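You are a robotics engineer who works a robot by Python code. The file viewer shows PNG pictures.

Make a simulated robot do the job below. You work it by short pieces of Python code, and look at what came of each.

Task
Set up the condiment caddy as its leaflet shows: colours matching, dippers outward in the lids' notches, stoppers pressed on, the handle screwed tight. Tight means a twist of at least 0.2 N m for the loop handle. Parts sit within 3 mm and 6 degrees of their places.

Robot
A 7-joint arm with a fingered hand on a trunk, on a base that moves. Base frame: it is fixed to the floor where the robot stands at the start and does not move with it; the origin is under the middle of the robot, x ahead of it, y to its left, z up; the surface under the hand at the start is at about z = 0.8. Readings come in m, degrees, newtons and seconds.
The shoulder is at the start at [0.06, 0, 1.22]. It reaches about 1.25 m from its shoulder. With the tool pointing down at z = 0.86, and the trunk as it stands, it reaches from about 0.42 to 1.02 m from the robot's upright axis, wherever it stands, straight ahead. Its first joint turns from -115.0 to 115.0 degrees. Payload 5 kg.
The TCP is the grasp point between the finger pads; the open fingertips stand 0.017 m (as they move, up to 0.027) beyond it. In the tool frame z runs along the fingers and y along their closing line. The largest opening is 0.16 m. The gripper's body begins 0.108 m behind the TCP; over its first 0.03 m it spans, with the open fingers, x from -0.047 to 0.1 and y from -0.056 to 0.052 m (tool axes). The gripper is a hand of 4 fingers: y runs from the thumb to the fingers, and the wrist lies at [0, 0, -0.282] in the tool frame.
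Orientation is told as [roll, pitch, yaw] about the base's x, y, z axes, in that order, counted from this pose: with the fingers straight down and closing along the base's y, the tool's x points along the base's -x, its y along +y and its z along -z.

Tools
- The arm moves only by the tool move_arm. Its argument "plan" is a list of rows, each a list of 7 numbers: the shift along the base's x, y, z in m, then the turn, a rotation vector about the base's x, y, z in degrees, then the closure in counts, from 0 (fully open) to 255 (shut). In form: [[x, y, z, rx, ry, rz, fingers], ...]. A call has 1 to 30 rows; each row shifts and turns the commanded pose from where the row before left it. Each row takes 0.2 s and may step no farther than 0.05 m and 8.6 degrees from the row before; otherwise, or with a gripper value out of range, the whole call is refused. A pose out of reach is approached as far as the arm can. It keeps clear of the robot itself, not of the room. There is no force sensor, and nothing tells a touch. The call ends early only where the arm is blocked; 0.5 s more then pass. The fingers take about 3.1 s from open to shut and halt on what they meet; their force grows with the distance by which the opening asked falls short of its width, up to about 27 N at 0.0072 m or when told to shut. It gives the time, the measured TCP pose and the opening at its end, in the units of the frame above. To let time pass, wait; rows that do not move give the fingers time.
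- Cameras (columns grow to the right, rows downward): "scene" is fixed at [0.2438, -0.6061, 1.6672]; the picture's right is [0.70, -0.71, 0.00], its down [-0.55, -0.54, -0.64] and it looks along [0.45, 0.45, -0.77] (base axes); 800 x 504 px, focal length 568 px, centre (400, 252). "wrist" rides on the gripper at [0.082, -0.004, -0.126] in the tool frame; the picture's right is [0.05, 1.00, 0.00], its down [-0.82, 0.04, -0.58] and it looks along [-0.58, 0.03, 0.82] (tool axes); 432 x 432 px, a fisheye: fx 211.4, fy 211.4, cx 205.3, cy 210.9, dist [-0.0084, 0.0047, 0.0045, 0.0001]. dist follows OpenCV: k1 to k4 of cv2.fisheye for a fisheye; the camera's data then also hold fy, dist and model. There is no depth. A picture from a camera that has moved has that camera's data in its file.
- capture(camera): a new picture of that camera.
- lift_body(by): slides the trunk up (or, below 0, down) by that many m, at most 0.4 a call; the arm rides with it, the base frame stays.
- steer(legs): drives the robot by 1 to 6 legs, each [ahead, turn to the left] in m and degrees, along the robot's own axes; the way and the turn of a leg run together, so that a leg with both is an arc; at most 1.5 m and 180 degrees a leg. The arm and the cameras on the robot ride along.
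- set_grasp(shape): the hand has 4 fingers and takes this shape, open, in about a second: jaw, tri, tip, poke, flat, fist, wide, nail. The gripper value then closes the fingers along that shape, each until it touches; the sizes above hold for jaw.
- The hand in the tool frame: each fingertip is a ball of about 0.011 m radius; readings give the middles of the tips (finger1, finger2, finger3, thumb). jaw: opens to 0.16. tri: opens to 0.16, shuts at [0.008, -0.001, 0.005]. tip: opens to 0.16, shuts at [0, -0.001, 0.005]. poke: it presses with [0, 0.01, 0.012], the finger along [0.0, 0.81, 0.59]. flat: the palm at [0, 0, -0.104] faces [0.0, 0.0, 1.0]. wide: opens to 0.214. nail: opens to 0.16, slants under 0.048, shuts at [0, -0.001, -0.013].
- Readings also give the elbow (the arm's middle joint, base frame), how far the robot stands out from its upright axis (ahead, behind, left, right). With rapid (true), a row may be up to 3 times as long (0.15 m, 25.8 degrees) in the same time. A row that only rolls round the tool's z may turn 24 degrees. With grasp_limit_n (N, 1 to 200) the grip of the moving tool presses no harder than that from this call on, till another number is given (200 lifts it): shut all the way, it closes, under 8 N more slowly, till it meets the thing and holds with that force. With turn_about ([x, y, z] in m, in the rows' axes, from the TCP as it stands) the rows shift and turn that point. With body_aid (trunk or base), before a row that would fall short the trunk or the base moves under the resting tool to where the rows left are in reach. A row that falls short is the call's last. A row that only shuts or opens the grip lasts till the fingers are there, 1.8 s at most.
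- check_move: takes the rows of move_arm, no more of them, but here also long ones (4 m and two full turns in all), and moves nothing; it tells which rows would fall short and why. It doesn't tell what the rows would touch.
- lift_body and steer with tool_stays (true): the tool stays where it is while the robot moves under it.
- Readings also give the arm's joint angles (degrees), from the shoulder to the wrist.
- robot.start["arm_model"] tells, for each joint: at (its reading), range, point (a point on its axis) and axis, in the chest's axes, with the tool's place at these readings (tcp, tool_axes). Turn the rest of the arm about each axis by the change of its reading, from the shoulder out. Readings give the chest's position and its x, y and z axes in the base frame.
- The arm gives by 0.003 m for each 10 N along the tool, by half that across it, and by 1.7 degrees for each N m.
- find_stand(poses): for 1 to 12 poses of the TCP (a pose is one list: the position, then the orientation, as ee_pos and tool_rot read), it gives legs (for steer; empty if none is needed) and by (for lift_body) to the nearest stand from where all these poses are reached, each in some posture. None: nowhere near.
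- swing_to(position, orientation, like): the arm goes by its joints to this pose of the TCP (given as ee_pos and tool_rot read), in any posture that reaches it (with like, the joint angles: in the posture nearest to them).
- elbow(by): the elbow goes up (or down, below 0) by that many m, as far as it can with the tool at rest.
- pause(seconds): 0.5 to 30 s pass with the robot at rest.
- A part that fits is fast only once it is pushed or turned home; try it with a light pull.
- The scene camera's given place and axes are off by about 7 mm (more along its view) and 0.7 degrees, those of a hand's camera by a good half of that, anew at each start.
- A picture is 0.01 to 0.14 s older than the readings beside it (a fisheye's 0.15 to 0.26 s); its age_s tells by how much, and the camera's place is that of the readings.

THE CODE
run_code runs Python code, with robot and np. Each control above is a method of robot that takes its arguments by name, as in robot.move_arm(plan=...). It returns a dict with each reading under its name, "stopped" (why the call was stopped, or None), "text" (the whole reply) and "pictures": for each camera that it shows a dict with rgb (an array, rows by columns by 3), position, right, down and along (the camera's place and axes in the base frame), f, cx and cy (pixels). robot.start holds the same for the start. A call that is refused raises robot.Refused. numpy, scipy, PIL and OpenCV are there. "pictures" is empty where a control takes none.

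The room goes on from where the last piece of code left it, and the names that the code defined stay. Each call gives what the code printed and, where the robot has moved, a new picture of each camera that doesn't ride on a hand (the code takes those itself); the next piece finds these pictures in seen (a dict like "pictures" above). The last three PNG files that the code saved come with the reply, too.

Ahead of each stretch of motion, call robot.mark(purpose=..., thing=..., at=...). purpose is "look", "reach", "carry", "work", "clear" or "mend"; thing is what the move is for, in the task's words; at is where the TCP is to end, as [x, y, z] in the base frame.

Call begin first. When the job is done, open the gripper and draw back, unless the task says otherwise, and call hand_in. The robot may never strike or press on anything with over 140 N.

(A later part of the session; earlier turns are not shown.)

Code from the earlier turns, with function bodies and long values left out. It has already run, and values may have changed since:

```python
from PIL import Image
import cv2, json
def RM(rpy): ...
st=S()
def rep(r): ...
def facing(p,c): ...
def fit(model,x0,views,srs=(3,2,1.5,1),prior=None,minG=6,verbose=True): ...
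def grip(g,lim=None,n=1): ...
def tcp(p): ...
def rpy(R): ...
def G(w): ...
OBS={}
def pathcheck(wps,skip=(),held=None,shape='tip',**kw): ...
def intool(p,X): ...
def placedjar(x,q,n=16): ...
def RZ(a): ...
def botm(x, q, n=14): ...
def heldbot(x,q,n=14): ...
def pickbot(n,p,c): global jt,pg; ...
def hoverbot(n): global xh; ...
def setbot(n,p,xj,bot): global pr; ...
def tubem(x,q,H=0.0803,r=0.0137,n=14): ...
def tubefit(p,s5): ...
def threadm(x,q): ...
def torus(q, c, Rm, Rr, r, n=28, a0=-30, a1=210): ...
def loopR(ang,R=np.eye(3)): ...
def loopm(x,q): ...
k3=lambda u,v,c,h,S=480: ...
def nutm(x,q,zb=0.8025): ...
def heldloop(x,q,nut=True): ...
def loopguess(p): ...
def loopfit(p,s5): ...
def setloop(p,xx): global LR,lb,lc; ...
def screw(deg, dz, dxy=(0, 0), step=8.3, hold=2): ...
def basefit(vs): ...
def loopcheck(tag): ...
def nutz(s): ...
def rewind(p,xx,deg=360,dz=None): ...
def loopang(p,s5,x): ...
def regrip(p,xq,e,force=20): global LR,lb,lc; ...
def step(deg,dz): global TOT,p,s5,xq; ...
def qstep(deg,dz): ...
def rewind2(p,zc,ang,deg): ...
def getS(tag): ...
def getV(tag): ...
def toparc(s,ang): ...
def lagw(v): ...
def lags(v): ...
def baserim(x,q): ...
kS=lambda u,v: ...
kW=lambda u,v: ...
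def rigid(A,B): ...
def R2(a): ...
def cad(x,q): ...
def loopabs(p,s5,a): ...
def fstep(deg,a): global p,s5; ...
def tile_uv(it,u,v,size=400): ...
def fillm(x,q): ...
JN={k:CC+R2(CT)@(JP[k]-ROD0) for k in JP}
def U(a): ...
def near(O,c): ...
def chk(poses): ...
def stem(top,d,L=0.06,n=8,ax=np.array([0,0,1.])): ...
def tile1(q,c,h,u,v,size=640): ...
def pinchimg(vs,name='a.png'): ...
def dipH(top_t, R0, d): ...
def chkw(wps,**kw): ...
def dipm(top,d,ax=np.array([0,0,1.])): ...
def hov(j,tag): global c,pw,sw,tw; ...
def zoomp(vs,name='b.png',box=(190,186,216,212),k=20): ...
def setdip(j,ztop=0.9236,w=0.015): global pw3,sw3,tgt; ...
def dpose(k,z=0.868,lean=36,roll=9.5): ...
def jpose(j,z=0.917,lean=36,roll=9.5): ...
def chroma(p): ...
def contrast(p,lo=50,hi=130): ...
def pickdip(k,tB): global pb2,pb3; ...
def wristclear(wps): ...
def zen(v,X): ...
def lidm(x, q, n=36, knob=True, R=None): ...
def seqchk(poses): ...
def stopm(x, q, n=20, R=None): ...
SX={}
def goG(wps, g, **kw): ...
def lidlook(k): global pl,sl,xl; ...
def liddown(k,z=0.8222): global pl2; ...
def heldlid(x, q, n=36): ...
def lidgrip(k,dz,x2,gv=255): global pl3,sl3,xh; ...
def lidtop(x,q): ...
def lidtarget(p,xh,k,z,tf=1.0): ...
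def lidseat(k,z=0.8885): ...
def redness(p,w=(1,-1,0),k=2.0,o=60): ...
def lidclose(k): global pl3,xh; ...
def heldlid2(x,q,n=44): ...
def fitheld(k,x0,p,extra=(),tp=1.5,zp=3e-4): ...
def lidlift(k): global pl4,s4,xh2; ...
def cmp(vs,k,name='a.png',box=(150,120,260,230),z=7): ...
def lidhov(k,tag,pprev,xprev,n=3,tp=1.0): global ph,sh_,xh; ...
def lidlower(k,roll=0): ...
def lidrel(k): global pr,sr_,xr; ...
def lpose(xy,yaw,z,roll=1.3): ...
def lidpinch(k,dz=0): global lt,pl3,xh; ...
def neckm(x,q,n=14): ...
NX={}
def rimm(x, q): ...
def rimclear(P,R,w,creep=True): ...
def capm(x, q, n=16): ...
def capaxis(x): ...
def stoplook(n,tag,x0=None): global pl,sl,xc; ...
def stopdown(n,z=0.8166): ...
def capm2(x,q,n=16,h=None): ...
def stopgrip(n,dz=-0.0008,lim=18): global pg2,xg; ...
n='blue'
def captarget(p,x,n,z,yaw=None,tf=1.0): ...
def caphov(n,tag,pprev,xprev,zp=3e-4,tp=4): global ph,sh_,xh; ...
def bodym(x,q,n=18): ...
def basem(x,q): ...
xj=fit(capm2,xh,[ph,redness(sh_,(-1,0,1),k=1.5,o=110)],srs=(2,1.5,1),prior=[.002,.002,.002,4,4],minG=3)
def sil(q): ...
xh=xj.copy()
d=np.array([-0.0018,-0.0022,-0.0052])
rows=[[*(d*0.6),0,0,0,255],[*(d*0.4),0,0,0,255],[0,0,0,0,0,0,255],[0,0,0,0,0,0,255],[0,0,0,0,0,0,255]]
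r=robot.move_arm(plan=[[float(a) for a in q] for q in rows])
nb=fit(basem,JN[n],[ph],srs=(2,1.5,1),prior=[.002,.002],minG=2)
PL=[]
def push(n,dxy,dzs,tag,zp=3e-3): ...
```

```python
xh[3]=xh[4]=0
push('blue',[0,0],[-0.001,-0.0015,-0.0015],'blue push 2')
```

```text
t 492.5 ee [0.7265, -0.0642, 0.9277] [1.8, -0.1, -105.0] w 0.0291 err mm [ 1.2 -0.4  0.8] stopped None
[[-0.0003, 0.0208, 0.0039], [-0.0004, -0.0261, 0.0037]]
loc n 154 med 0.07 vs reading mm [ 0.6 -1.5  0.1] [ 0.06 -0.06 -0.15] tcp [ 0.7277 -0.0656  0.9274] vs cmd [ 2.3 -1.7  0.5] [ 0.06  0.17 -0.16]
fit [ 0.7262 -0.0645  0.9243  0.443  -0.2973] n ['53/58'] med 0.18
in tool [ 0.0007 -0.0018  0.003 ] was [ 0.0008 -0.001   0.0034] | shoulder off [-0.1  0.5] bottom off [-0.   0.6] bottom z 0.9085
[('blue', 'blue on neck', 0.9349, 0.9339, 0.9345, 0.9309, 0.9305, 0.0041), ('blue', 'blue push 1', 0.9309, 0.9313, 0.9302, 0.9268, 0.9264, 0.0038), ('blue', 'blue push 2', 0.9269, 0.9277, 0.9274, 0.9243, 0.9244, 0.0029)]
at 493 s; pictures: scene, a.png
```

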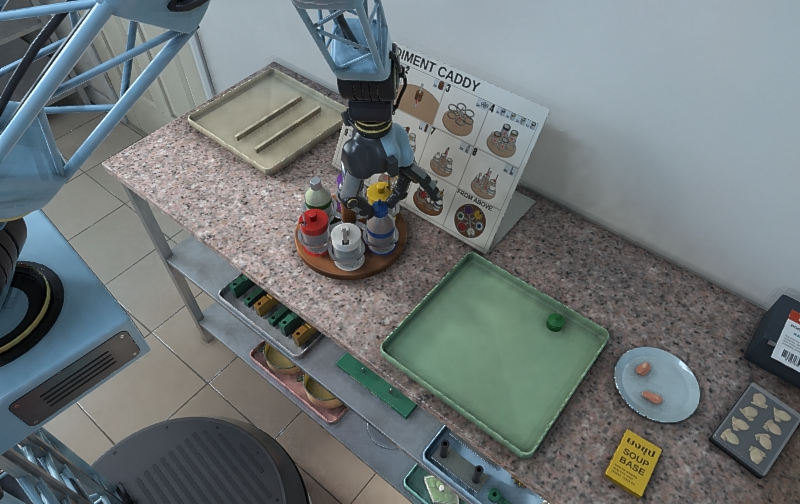

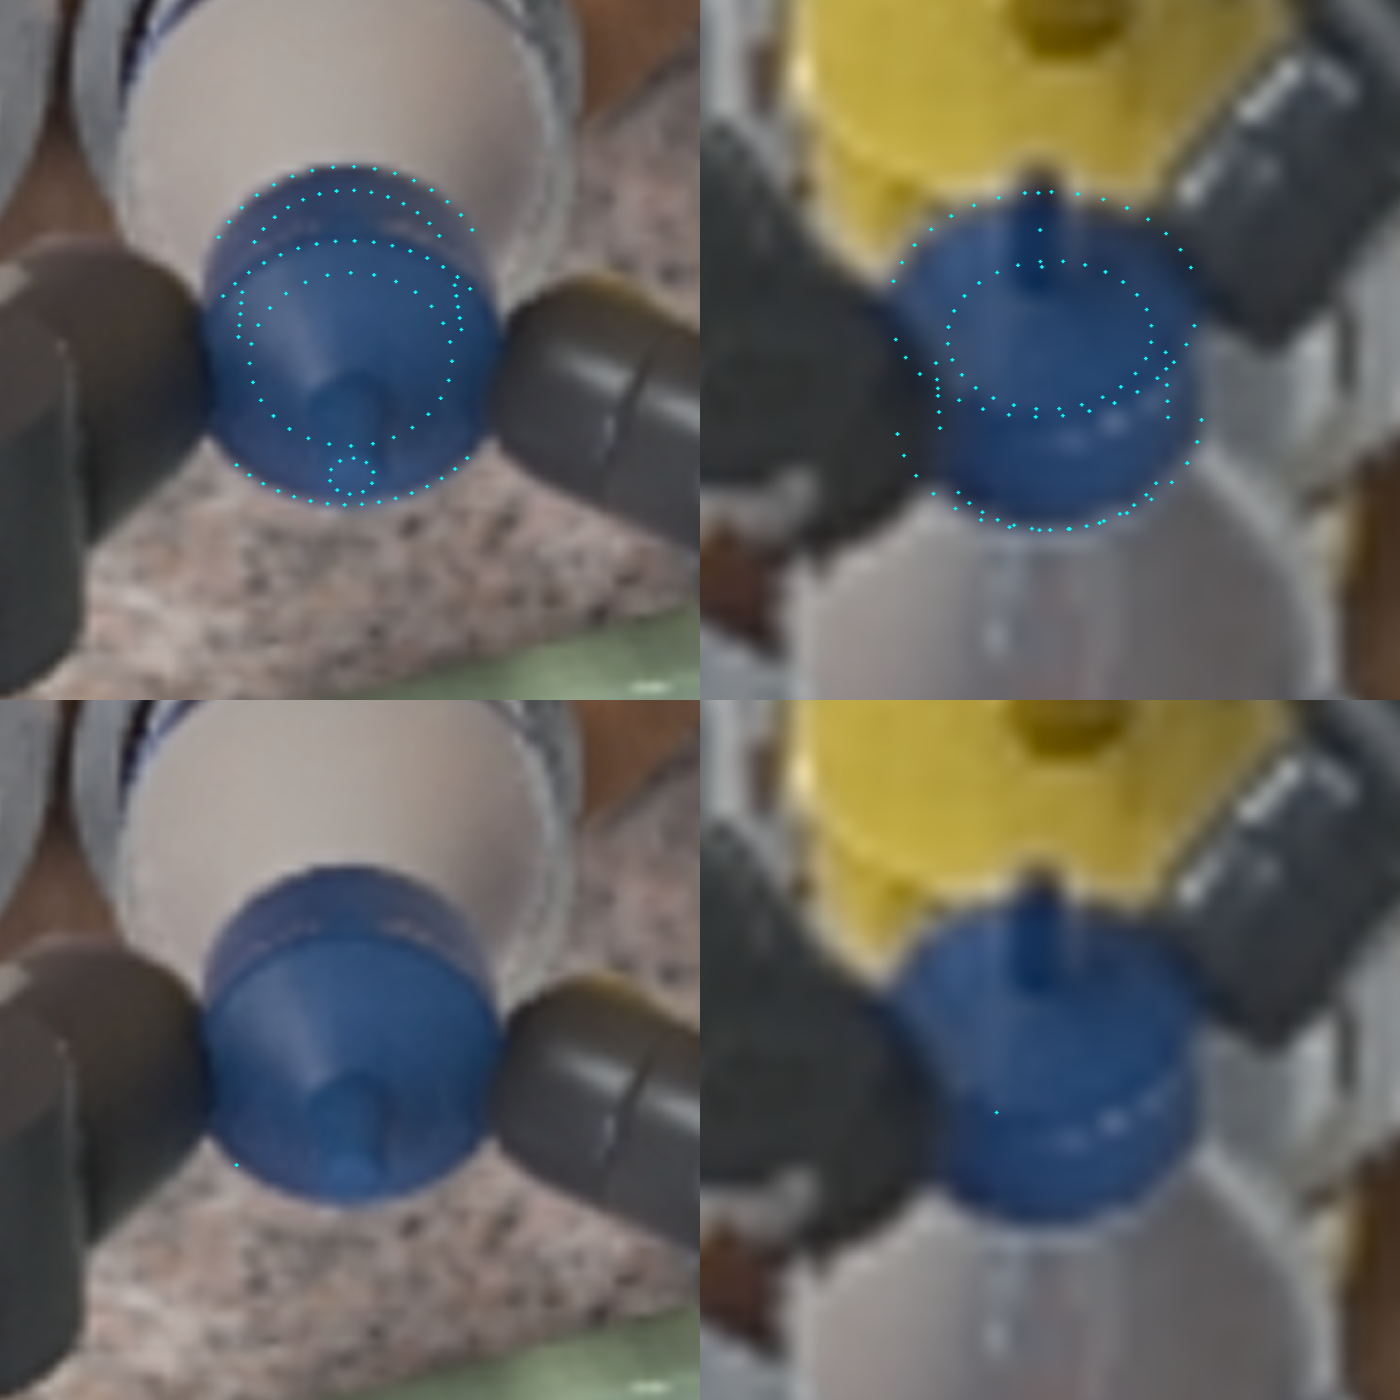

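```python
xh[3]=xh[4]=0
CF={}
def capz(n,p):
    # height of the stopper with its xy held
    x=fit(lambda x,q: capm([CF[n][0]+x[1]*U(facing(q,CF[n])+90)[0],CF[n][1]+x[1]*U(facing(q,CF[n])+90)[1],x[0],0,0],q),[xh[2],0],[p],srs=(2,1.5,1),minG=3,verbose=False); return x.round(5)
CF['blue']=xh[:2].copy(); z0=capz('blue',ph); s0=sh_
push('blue',[0,0],[-0.001,-0.0015,-0.0015],'blue push 3'); print(z0,capz('blue',ph))
```

```text
t 493.6 ee [0.7274, -0.0637, 0.9267] [1.8, -0.1, -105.0] w 0.0297 err mm [2.1 0.1 3.8] stopped None
[[-0.0003, 0.0208, 0.0039], [-0.0004, -0.0261, 0.0037]]
loc n 151 med 0.07 vs reading mm [-0.2 -0.8  0.3] [ 0.1  -0.06 -0.19] tcp [ 0.7275 -0.0656  0.9269] vs cmd [ 2.2 -1.7  4. ] [ 0.05  0.14 -0.17]
fit [ 0.7262 -0.0642  0.9247 -0.6681 -0.084 ] n ['50/58'] med 0.11
in tool [ 0.0009 -0.0016  0.0021] was [ 0.0007 -0.0018  0.003 ] | shoulder off [-0.1  0.8] bottom off [-0.   0.6] bottom z 0.9089
[('blue', 'blue on neck', 0.9349, 0.9339, 0.9345, 0.9309, 0.9305, 0.0041), ('blue', 'blue push 1', 0.9309, 0.9313, 0.9302, 0.9268, 0.9264, 0.0038), ('blue', 'blue push 2', 0.9269, 0.9277, 0.9274, 0.9243, 0.9244, 0.0029), ('blue', 'blue push 3', 0.9229, 0.9267, 0.9269, 0.9247, 0.9244, 0.0025)]
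[ 0.9242 -0.0001] [ 0.9246 -0.0001]
at 494 s; pictures: scene, a.png
```

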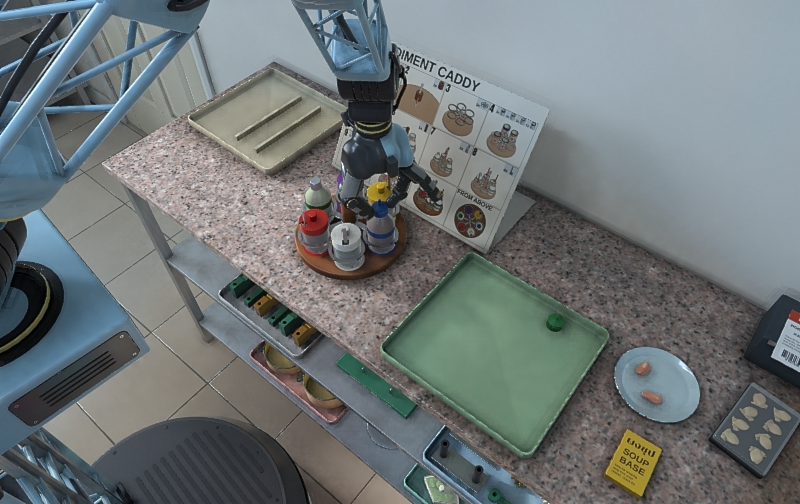

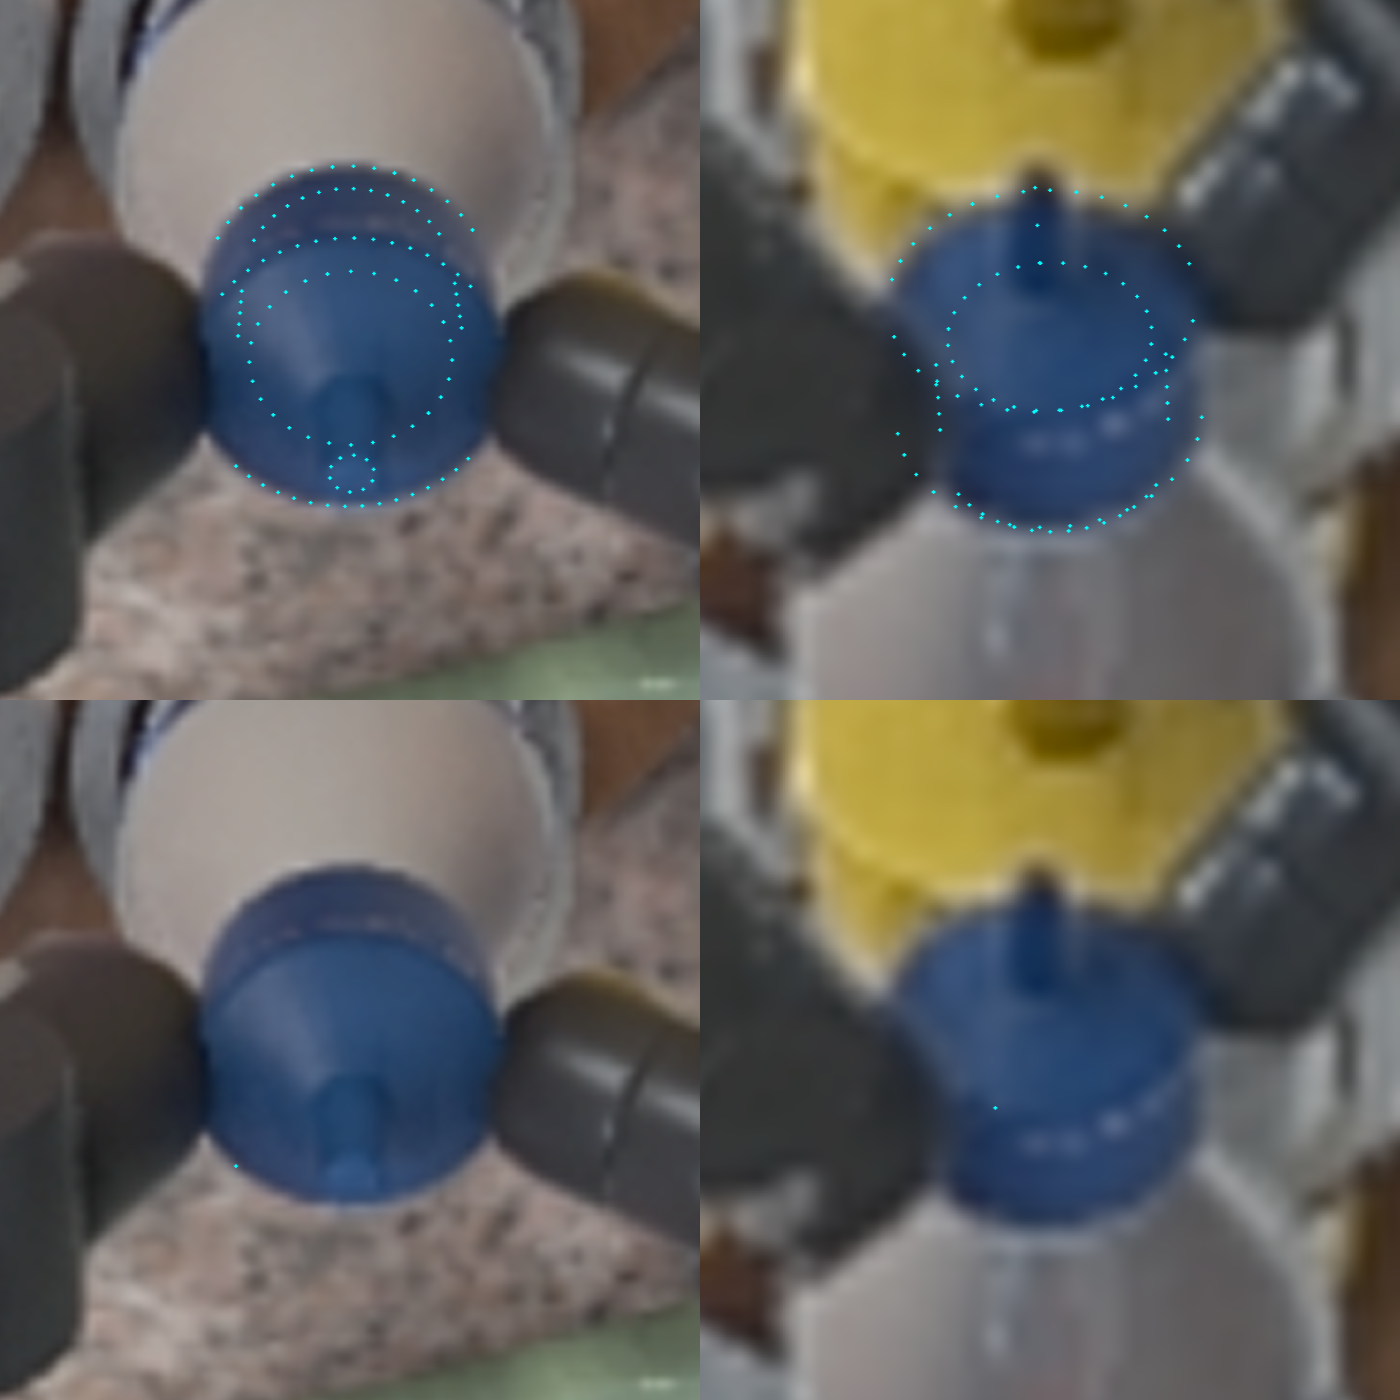

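```python
xh[3]=xh[4]=0
push('blue',[0,0],[-0.0013,-0.0013,-0.0014],'blue push 4'); print(z0,capz('blue',ph))
d=np.abs(sh_['rgb'].astype(int)-s0['rgb'].astype(int)).max(2); Image.fromarray(np.hstack([cv2.resize(sh_['rgb'][150:290,280:430],None,fx=5,fy=5,interpolation=cv2.INTER_CUBIC),np.repeat(cv2.resize(np.clip(d[150:290,280:430]*6,0,255).astype(np.uint8),None,fx=5,fy=5)[...,None],3,2)])).save('b.png')
```

```text
t 494.7 ee [0.7275, -0.0646, 0.9255] [2.0, -0.1, -105.1] w 0.0301 err mm [ 2.2 -0.8  6.6] stopped None
[[-0.0003, 0.0208, 0.0039], [-0.0004, -0.0261, 0.0037]]
loc n 145 med 0.07 vs reading mm [ 0.2 -1.2  0.8] [ 0.11 -0.02 -0.04] tcp [ 0.7276 -0.0656  0.9253] vs cmd [ 2.2 -1.8  6.5] [ 0.07  0.03 -0.16]
fit [ 0.7263 -0.0645  0.9245  0.2794  0.1042] n ['56/58'] med 0.15
in tool [ 0.0007 -0.0015  0.0008] was [ 0.0009 -0.0016  0.0021] | shoulder off [-0.   0.5] bottom off [-0.   0.5] bottom z 0.9087
[('blue', 'blue on neck', 0.9349, 0.9339, 0.9345, 0.9309, 0.9305, 0.0041), ('blue', 'blue push 1', 0.9309, 0.9313, 0.9302, 0.9268, 0.9264, 0.0038), ('blue', 'blue push 2', 0.9269, 0.9277, 0.9274, 0.9243, 0.9244, 0.0029), ('blue', 'blue push 3', 0.9229, 0.9267, 0.9269, 0.9247, 0.9244, 0.0025), ('blue', 'blue push 4', 0.9189, 0.9255, 0.9253, 0.9245, 0.9246, 0.0007)]
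[ 0.9242 -0.0001] [ 0.9246 -0.0001]
at 495 s; pictures: scene, a.png, b.png
```

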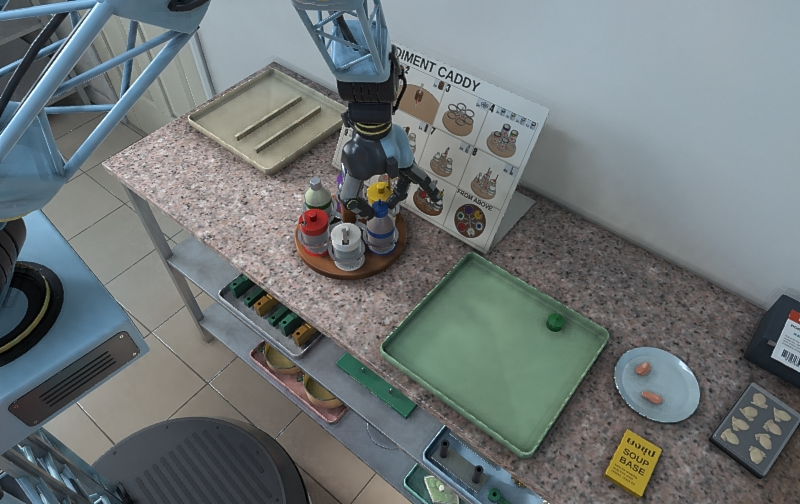

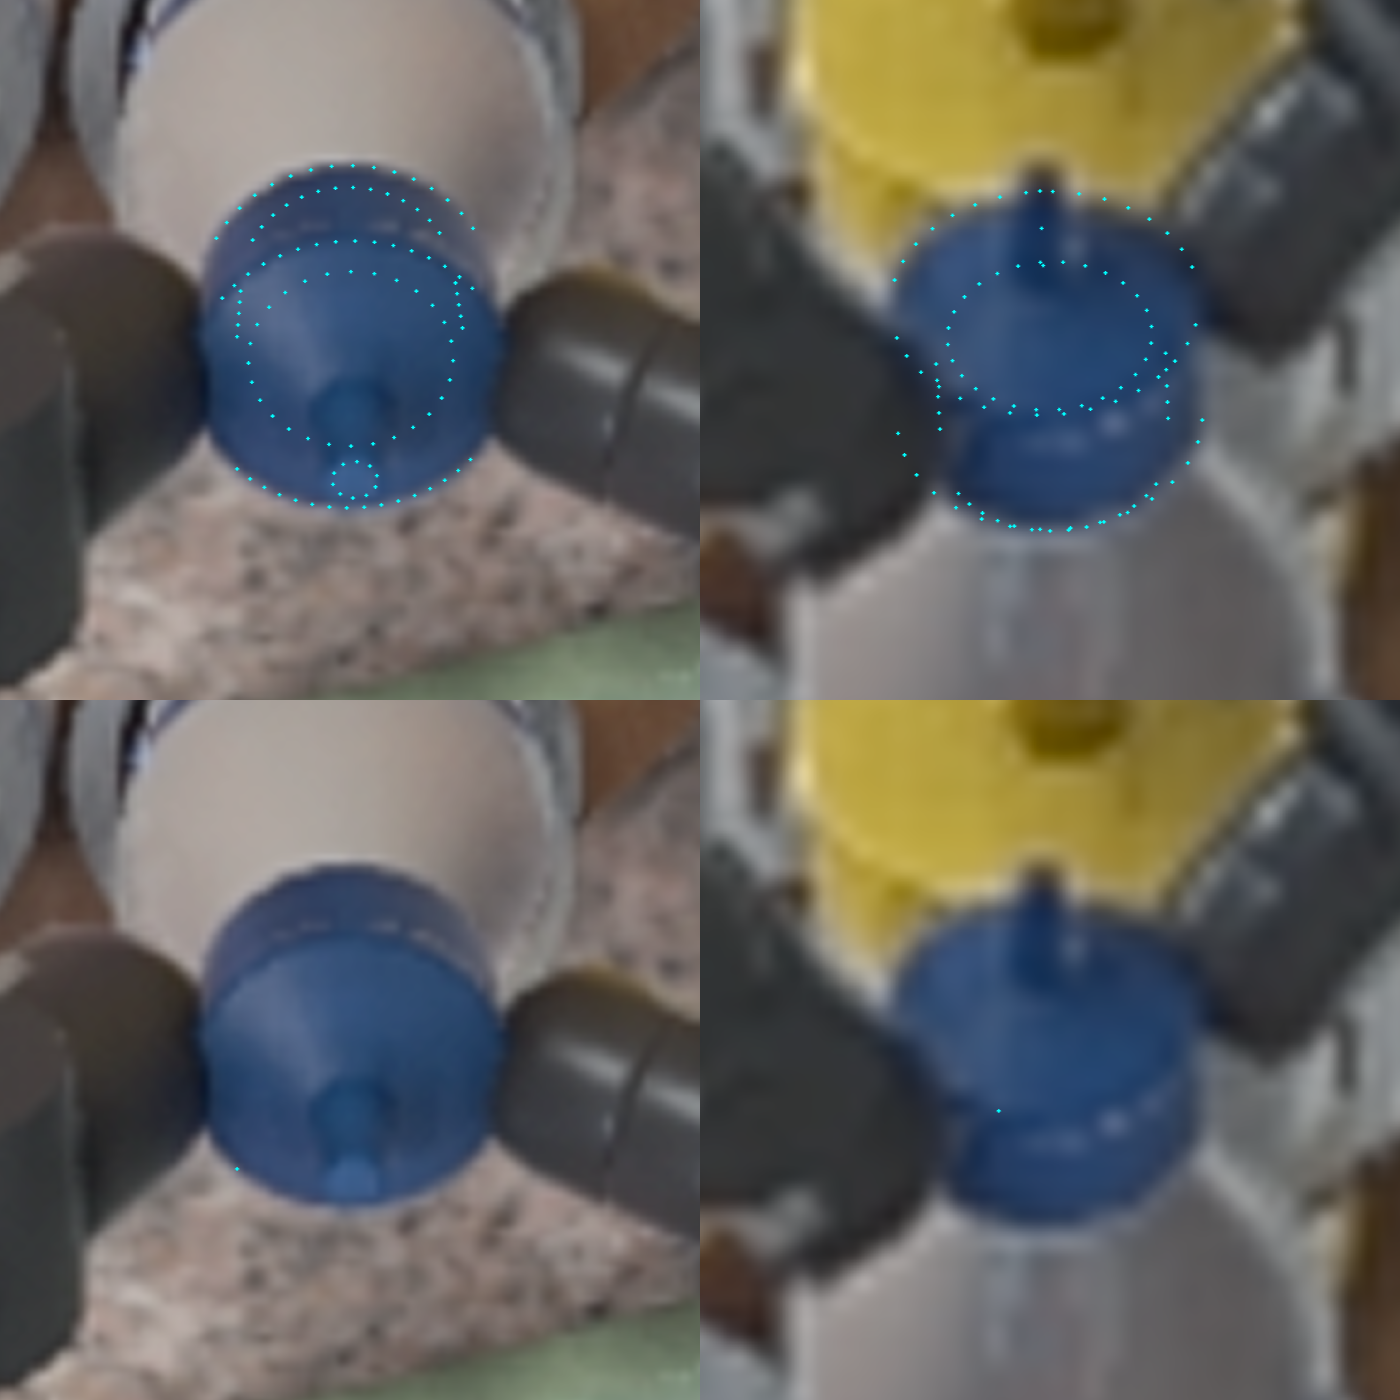

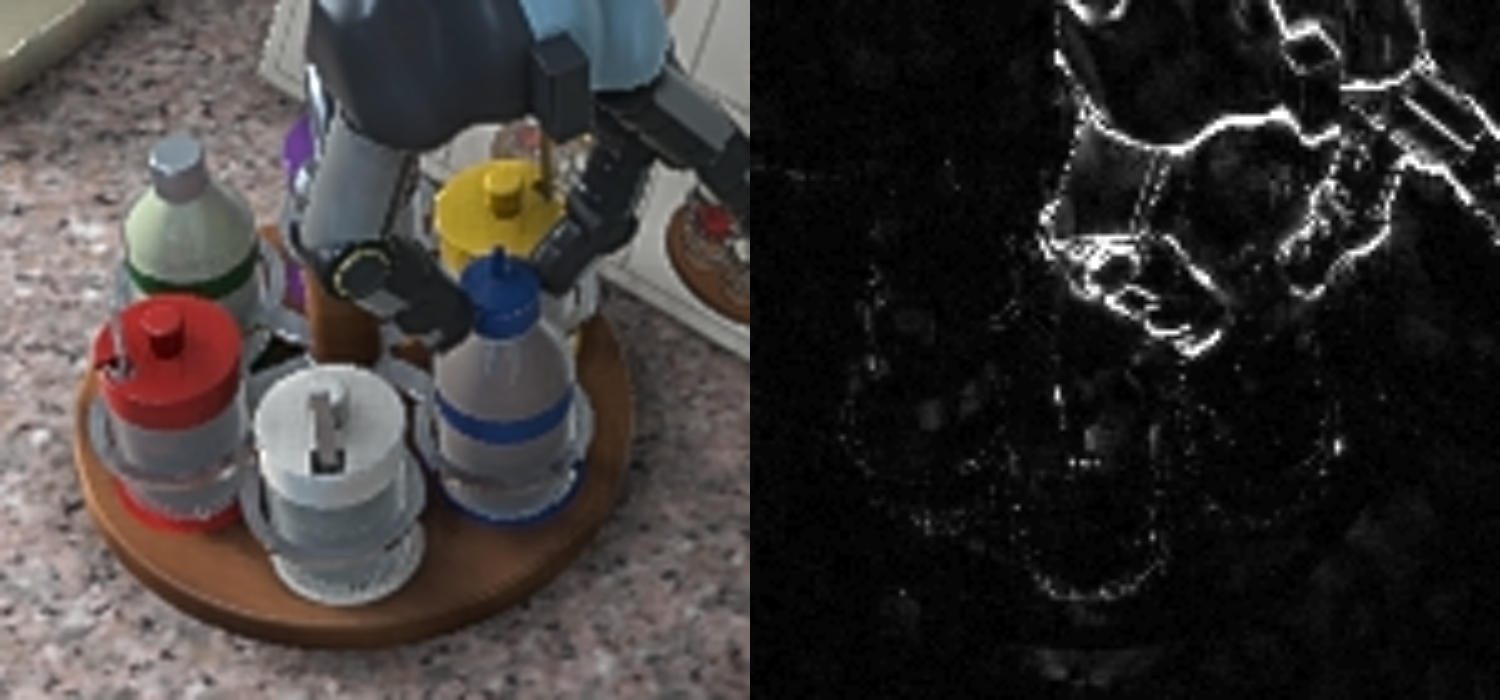

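```python
s1=sh_; p1=ph; xh[3]=xh[4]=0
robot.mark(purpose='work',thing='blue stopper, light pull',at=[float(x) for x in st.p+[0,0,0.012]])
push('blue',[0,0],[0.004,0.004,0.002,0.002],'blue pull'); print(z0,capz('blue',ph))
def diffimg(a,b,box,name='b.png',z=8):
    x0,y0,x1,y1=box; A=[cv2.resize(q['rgb'][y0:y1,x0:x1],None,fx=z,fy=z,interpolation=cv2.INTER_CUBIC) for q in (a,b)]
    Image.fromarray(np.hstack(A+[np.clip(128+2*(A[1].astype(int)-A[0].astype(int)),0,255).astype(np.uint8)])).save(name)
diffimg(s1,sh_,(352,190,410,268),z=10)
```

```text
t 496.0 ee [0.7262, -0.0643, 0.9314] [1.8, -0.2, -105.1] w 0.0289 err mm [ 0.9 -0.5  0.5] stopped None
[[-0.0003, 0.0208, 0.0039], [-0.0004, -0.0264, 0.0034]]
loc n 164 med 0.07 vs reading mm [ 0.2 -0.6 -1. ] [ 0.15 -0.09 -0.07] tcp [ 0.7272 -0.0659  0.9297] vs cmd [ 1.9 -2.1 -1.2] [ 0.11  0.1  -0.17]
fit [ 0.7263 -0.0648  0.9273  0.3726  3.8044] n ['49/58'] med 0.13
in tool [ 0.0009 -0.0013  0.0024] was [ 0.0007 -0.0015  0.0008] | shoulder off [-0.   0.2] bottom off [-1.1  0.3] bottom z 0.9115
[('blue', 'blue on neck', 0.9349, 0.9339, 0.9345, 0.9309, 0.9305, 0.0041), ('blue', 'blue push 1', 0.9309, 0.9313, 0.9302, 0.9268, 0.9264, 0.0038), ('blue', 'blue push 2', 0.9269, 0.9277, 0.9274, 0.9243, 0.9244, 0.0029), ('blue', 'blue push 3', 0.9229, 0.9267, 0.9269, 0.9247, 0.9244, 0.0025), ('blue', 'blue push 4', 0.9189, 0.9255, 0.9253, 0.9245, 0.9246, 0.0007), ('blue', 'blue pull', 0.9309, 0.9314, 0.9297, 0.9273, 0.9272, 0.0025)]
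[ 0.9242 -0.0001] [0.9279 0.0006]
at 496 s; pictures: scene, a.png, b.png
```

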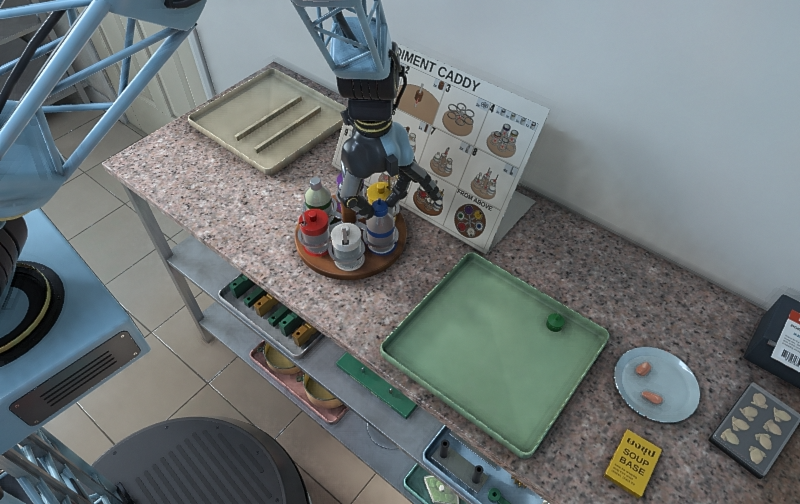

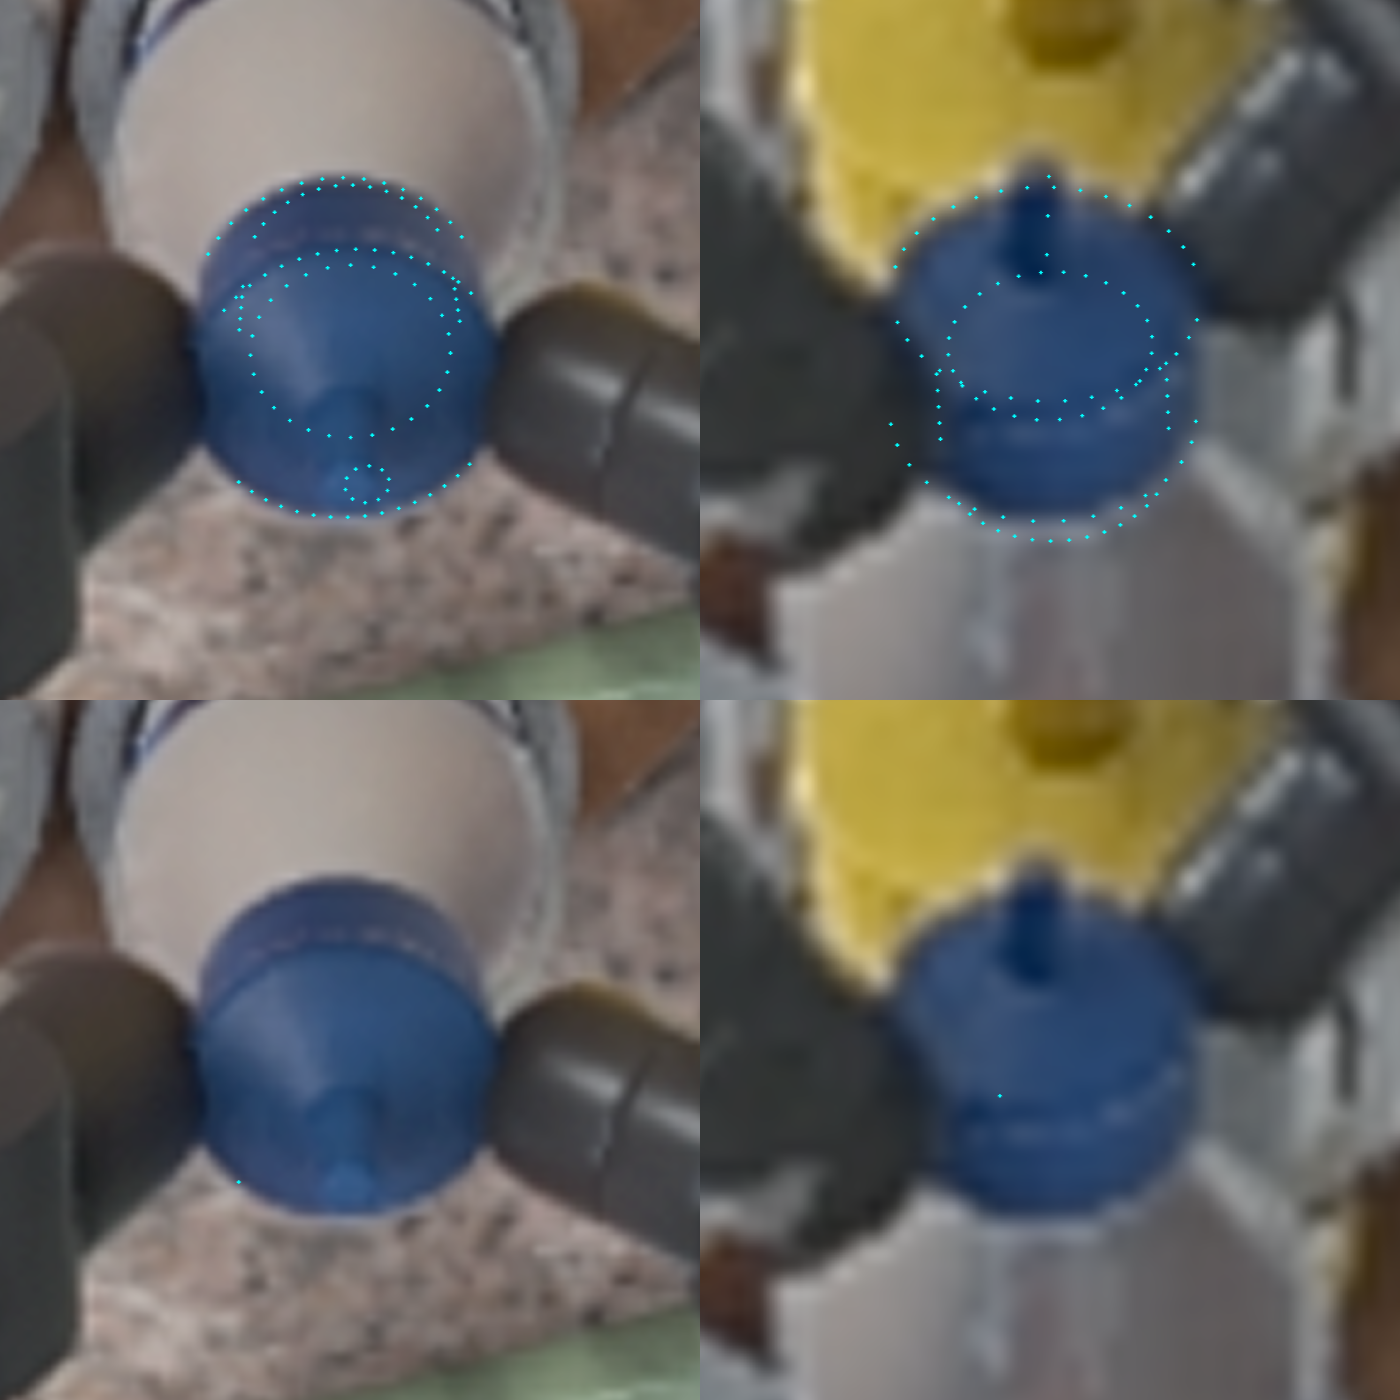

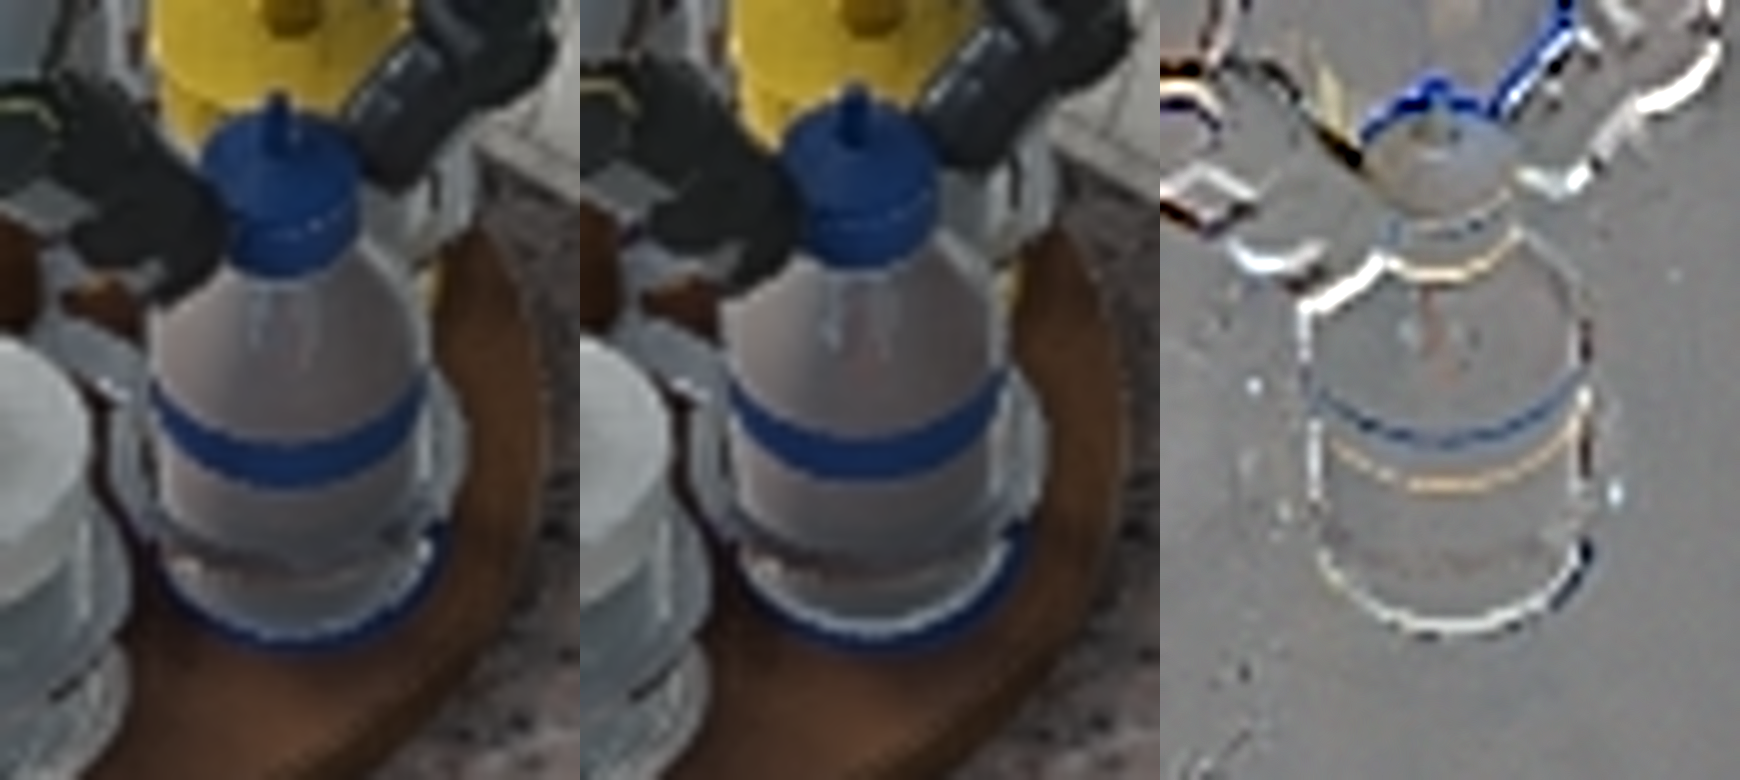

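```python
import inspect
print(st.p, st.g, rpy(st.R))
print(OBS)
```

```text
[ 0.7253 -0.0638  0.9309] 255 [   2.    0. -105.]
{'stop green': [(np.float64(0.8201994165493331), np.float64(-0.4143021468118227), 0.015, 0.82), (np.float64(0.8201994165493331), np.float64(-0.4143021468118227), 0.009, 0.823), (np.float64(0.8201994165493331), np.float64(-0.4143021468118227), 0.0035, 0.835)], 'rod': [(np.float64(0.707), np.float64(0.0062), 0.0137, 0.948)], 'yellow': [(np.float64(0.7776947818152319), np.float64(-0.01231962867288769), 0.0265, 0.8875)], 'white': [(np.float64(0.6550617265110906), np.float64(-0.04624757106976637), 0.0265, 0.8875)], 'red': [(np.float64(0.6369253123384035), np.float64(0.025476119391237253), 0.0265, 0.8875)], 'purple': [(np.float64(0.759020302189659), np.float64(0.057723810281474636), 0.0265, 0.8875)], 'bluebot': [(np.float64(0.7254785986620544), np.float64(-0.06511027020833088), 0.027, 0.881), (np.float64(0.7254785986620544), np.float64(-0.06511027020833088), 0.02, 0.897), (np.float64(0.7254785986620544), np.float64(-0.06511027020833088), 0.0105, 0.921)], 'greenbot': [(np.float64(0.6892583902137394), np.float64(0.07675923112712255), 0.027, 0.881), (np.float64(0.6892583902137394), np.float64(0.07675923112712255), 0.02, 0.897), (np.float64(0.6892583902137394), np.float64(0.07675923112712255), 0.0105, 0.921)], 'loop': [(np.float64(0.6915935354073075), np.float64(-0.014245069057210697), 0.0042, np.float64(0.9887538519725347)), (np.float64(0.694674828325846), np.float64(-0.010156055245768559), 0.0042, np.float64(0.995147392452672)), (np.float64(0.6977561212443845), np.float64(-0.006067041434326418), 0.0042, np.float64(0.9990364523769454)), (np.float64(0.700837414162923), np.float64(-0.0019780276228842783), 0.0042, np.float64(1.0014853961915855)), (np.float64(0.7039187070814614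), np.float64(0.0021109861885578608), 0.0042, np.float64(1.00285686631778)), (np.float64(0.707), np.float64(0.0062), 0.0042, np.float64(1.0033)), (np.float64(0.7100812929185385), np.float64(0.010289013811442142), 0.0042, np.float64(1.00285686631778)), (np.float64(0.7131625858370769), np.float64(0.01437802762288428), 0.0042, np.float64(1.0014853961915853)), (np.float64(0.7162438787556155), np.float64(0.01846704143432642), 0.0042, np.float64(0.9990364523769454)), (np.float64(0.7193251716741539), np.float64(0.02255605524576856), 0.0042, np.float64(0.995147392452672)), (np.float64(0.7224064645926924), np.float64(0.0266450690572107), 0.0042, np.float64(0.9887538519725347))], 'dip white': [(np.float64(0.6414503405450614), np.float64(-0.0599304133214253), 0.0036, 0.9245)], 'dip yellow': [(np.float64(0.7963501637841582), np.float64(-0.017266013574354526), 0.0036, 0.9255)], 'dip purple': [(np.float64(0.7724349075813557), np.float64(0.07174068487878066), 0.0036, 0.9255)], 'dip red': [(np.float64(0.6185699303694772), np.float64(0.030622504292704085), 0.0036, 0.9255)], 'on white': [(np.float64(0.6554212441296103), np.float64(-0.046422919528482), 0.028, 0.892), (np.float64(0.6554212441296103), np.float64(-0.046422919528482), 0.008, 0.9055)], 'on red': [(np.float64(0.6372253123384035), np.float64(0.02567611939123725), 0.028, 0.892), (np.float64(0.6372253123384035), np.float64(0.02567611939123725), 0.008, 0.9065)], 'on yellow': [(np.float64(0.7776947818152319), np.float64(-0.01231962867288769), 0.028, 0.892), (np.float64(0.7776947818152319), np.float64(-0.01231962867288769), 0.008, 0.9065)], 'on purple': [(np.float64(0.7588235216153265), np.float64(0.05805784262712173), 0.028, 0.892), (np.float64(0.7588235216153265), np.float64(0.05805784262712173), 0.008, 0.9065)]}
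at 496 s; pictures: none, as the robot has not moved
```

```python
robot.mark(purpose='carry',thing='blue bottle with its stopper',at=[0.7256,-0.0641,0.9265])
s_before=sh_
push('blue',[0.0003,-0.0003],[-0.0022,-0.0022],'blue set down')
```

```text
t 497.1 ee [0.7267, -0.0652, 0.9275] [1.8, -0.2, -105.2] w 0.0289 err mm [ 1.1 -1.1  1. ] stopped None
[[-0.0003, 0.0208, 0.0039], [-0.0004, -0.0264, 0.0034]]
loc n 155 med 0.07 vs reading mm [ 0.4 -0.9 -0.5] [ 0.07 -0.09 -0.04] tcp [ 0.7274 -0.0661  0.9268] vs cmd [ 1.8 -2.   0.3] [ 0.09  0.16 -0.22]
fit [ 0.726  -0.0651  0.9249  1.7917  1.5643] n ['53/58'] med 0.13
in tool [ 0.0006 -0.0017  0.0018] was [ 0.0009 -0.0013  0.0024] | shoulder off [-0.3 -0.1] bottom off [-0.8  0.4] bottom z 0.9091
[('blue', 'blue push 1', 0.9309, 0.9313, 0.9302, 0.9268, 0.9264, 0.0038), ('blue', 'blue push 2', 0.9269, 0.9277, 0.9274, 0.9243, 0.9244, 0.0029), ('blue', 'blue push 3', 0.9229, 0.9267, 0.9269, 0.9247, 0.9244, 0.0025), ('blue', 'blue push 4', 0.9189, 0.9255, 0.9253, 0.9245, 0.9246, 0.0007), ('blue', 'blue pull', 0.9309, 0.9314, 0.9297, 0.9273, 0.9272, 0.0025), ('blue', 'blue set down', 0.9265, 0.9275, 0.9268, 0.9249, 0.9249, 0.0018)]
at 497 s; pictures: scene, a.png
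```

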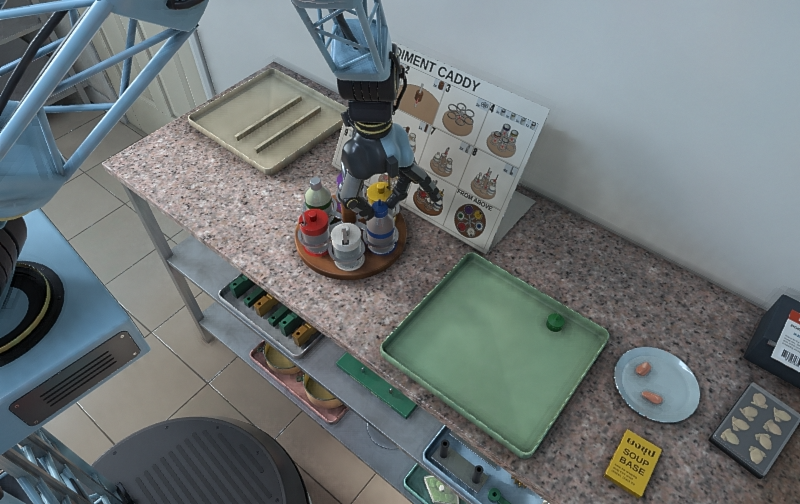

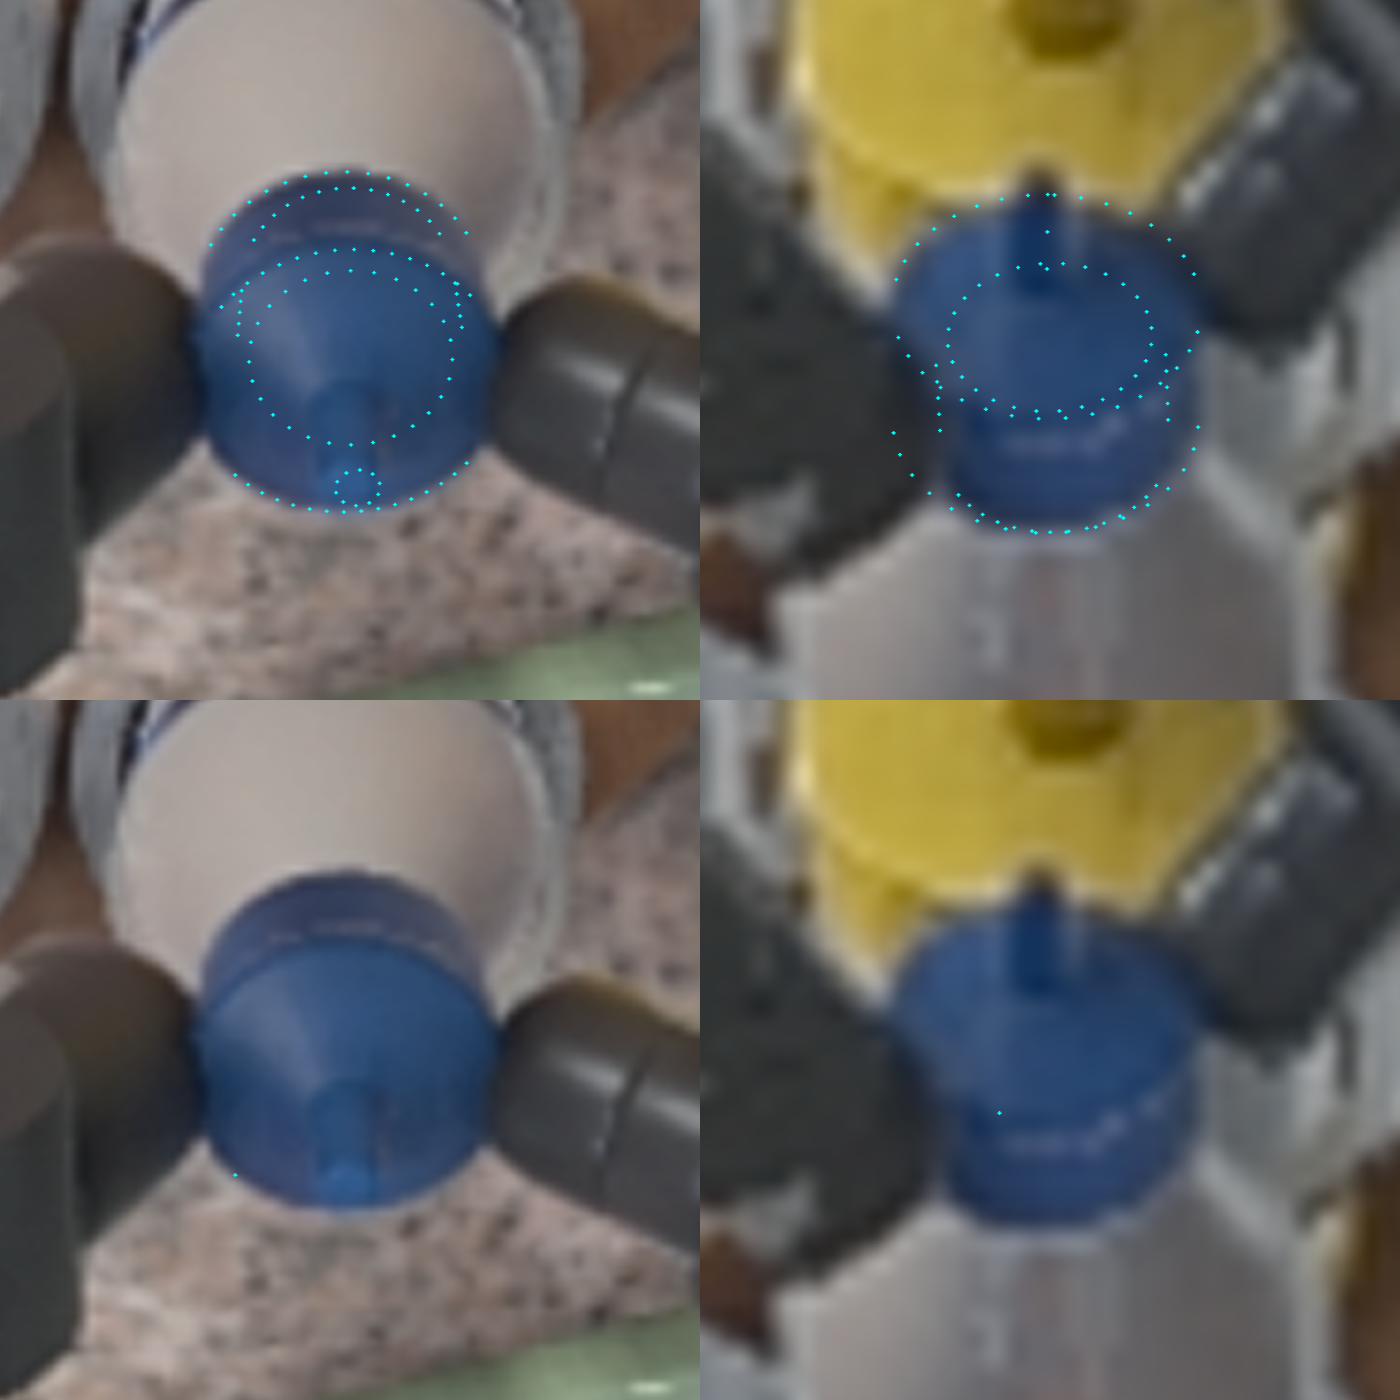

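```python
robot.mark(purpose='clear',thing='blue stopper',at=[float(x) for x in st.p+[0,0,0.05]])
grip(G(0.039),n=2)
s_prev=sh_
caphov('blue','blue released',ph,xh,zp=3e-3)
diffimg(s_prev,sh_,(355,190,410,265),z=8)
OBS['cap blue']=[(JN['blue'][0],JN['blue'][1],0.015,0.927),(JN['blue'][0],JN['blue'][1],0.0035,0.941)]
P,R=lpose(SX['green'],-13,0.842,2); print(P,rimclear(P,R,0.039)); P2,R2_=lpose(SX['green'],-13,0.8166,2); print(rimclear(P2,R2_,0.039))
wps=[(st.p+[0,0,0.035],st.R,None,0.025),(np.array([0.745,-0.14,0.985]),RM([2,0,-90]),None),(P+[-0.005,0.02,0.05],R,None),(P,R,None,0.02)]
pathcheck(wps,skip=('cap blue','bluebot')); pathcheck(wps[:],skip=()); chkw(wps)
```

```text
t 498.8 ee [0.7268, -0.0652, 0.9261] [1.8, -0.1, -105.0] w 0.0403 err mm [ 1.2 -1.1 -0.4] stopped None
[[0.0295, 0.1199, -0.0097], [0.0004, 0.0302, 0.0063], [-0.0304, 0.1207, -0.0099], [0.0003, -0.0318, 0.0036]]
loc n 158 med 0.09 vs reading mm [ 0.3 -0.6  0.2] [ 0.06 -0.05 -0.15] tcp [ 0.728  -0.0661  0.9259] vs cmd [ 2.3 -1.9 -0.6] [ 0.08  0.2  -0.19]
fit [ 0.7259 -0.0649  0.9248  0.9995  3.1176] n ['51/58'] med 0.12
in tool [ 0.0006 -0.0023  0.001 ] was [ 0.0006 -0.0017  0.0018] | shoulder off [-0.4  0.1] bottom off [-1.3  0.4] bottom z 0.909
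[ 0.8203 -0.414   0.847 ] (np.float64(0.02088236475449151), 'finger')
(np.float64(0.00927449927222647), 'finger')
min clearance (np.float64(0.0153), 'thumb-stop green', array([ 0.82 , -0.414,  0.847]))
min clearance (np.float64(0.004), 'finger-cap blue', array([ 0.726, -0.064,  0.931]))
21 every row is in reach
at 499 s; pictures: scene, a.png, b.png
```

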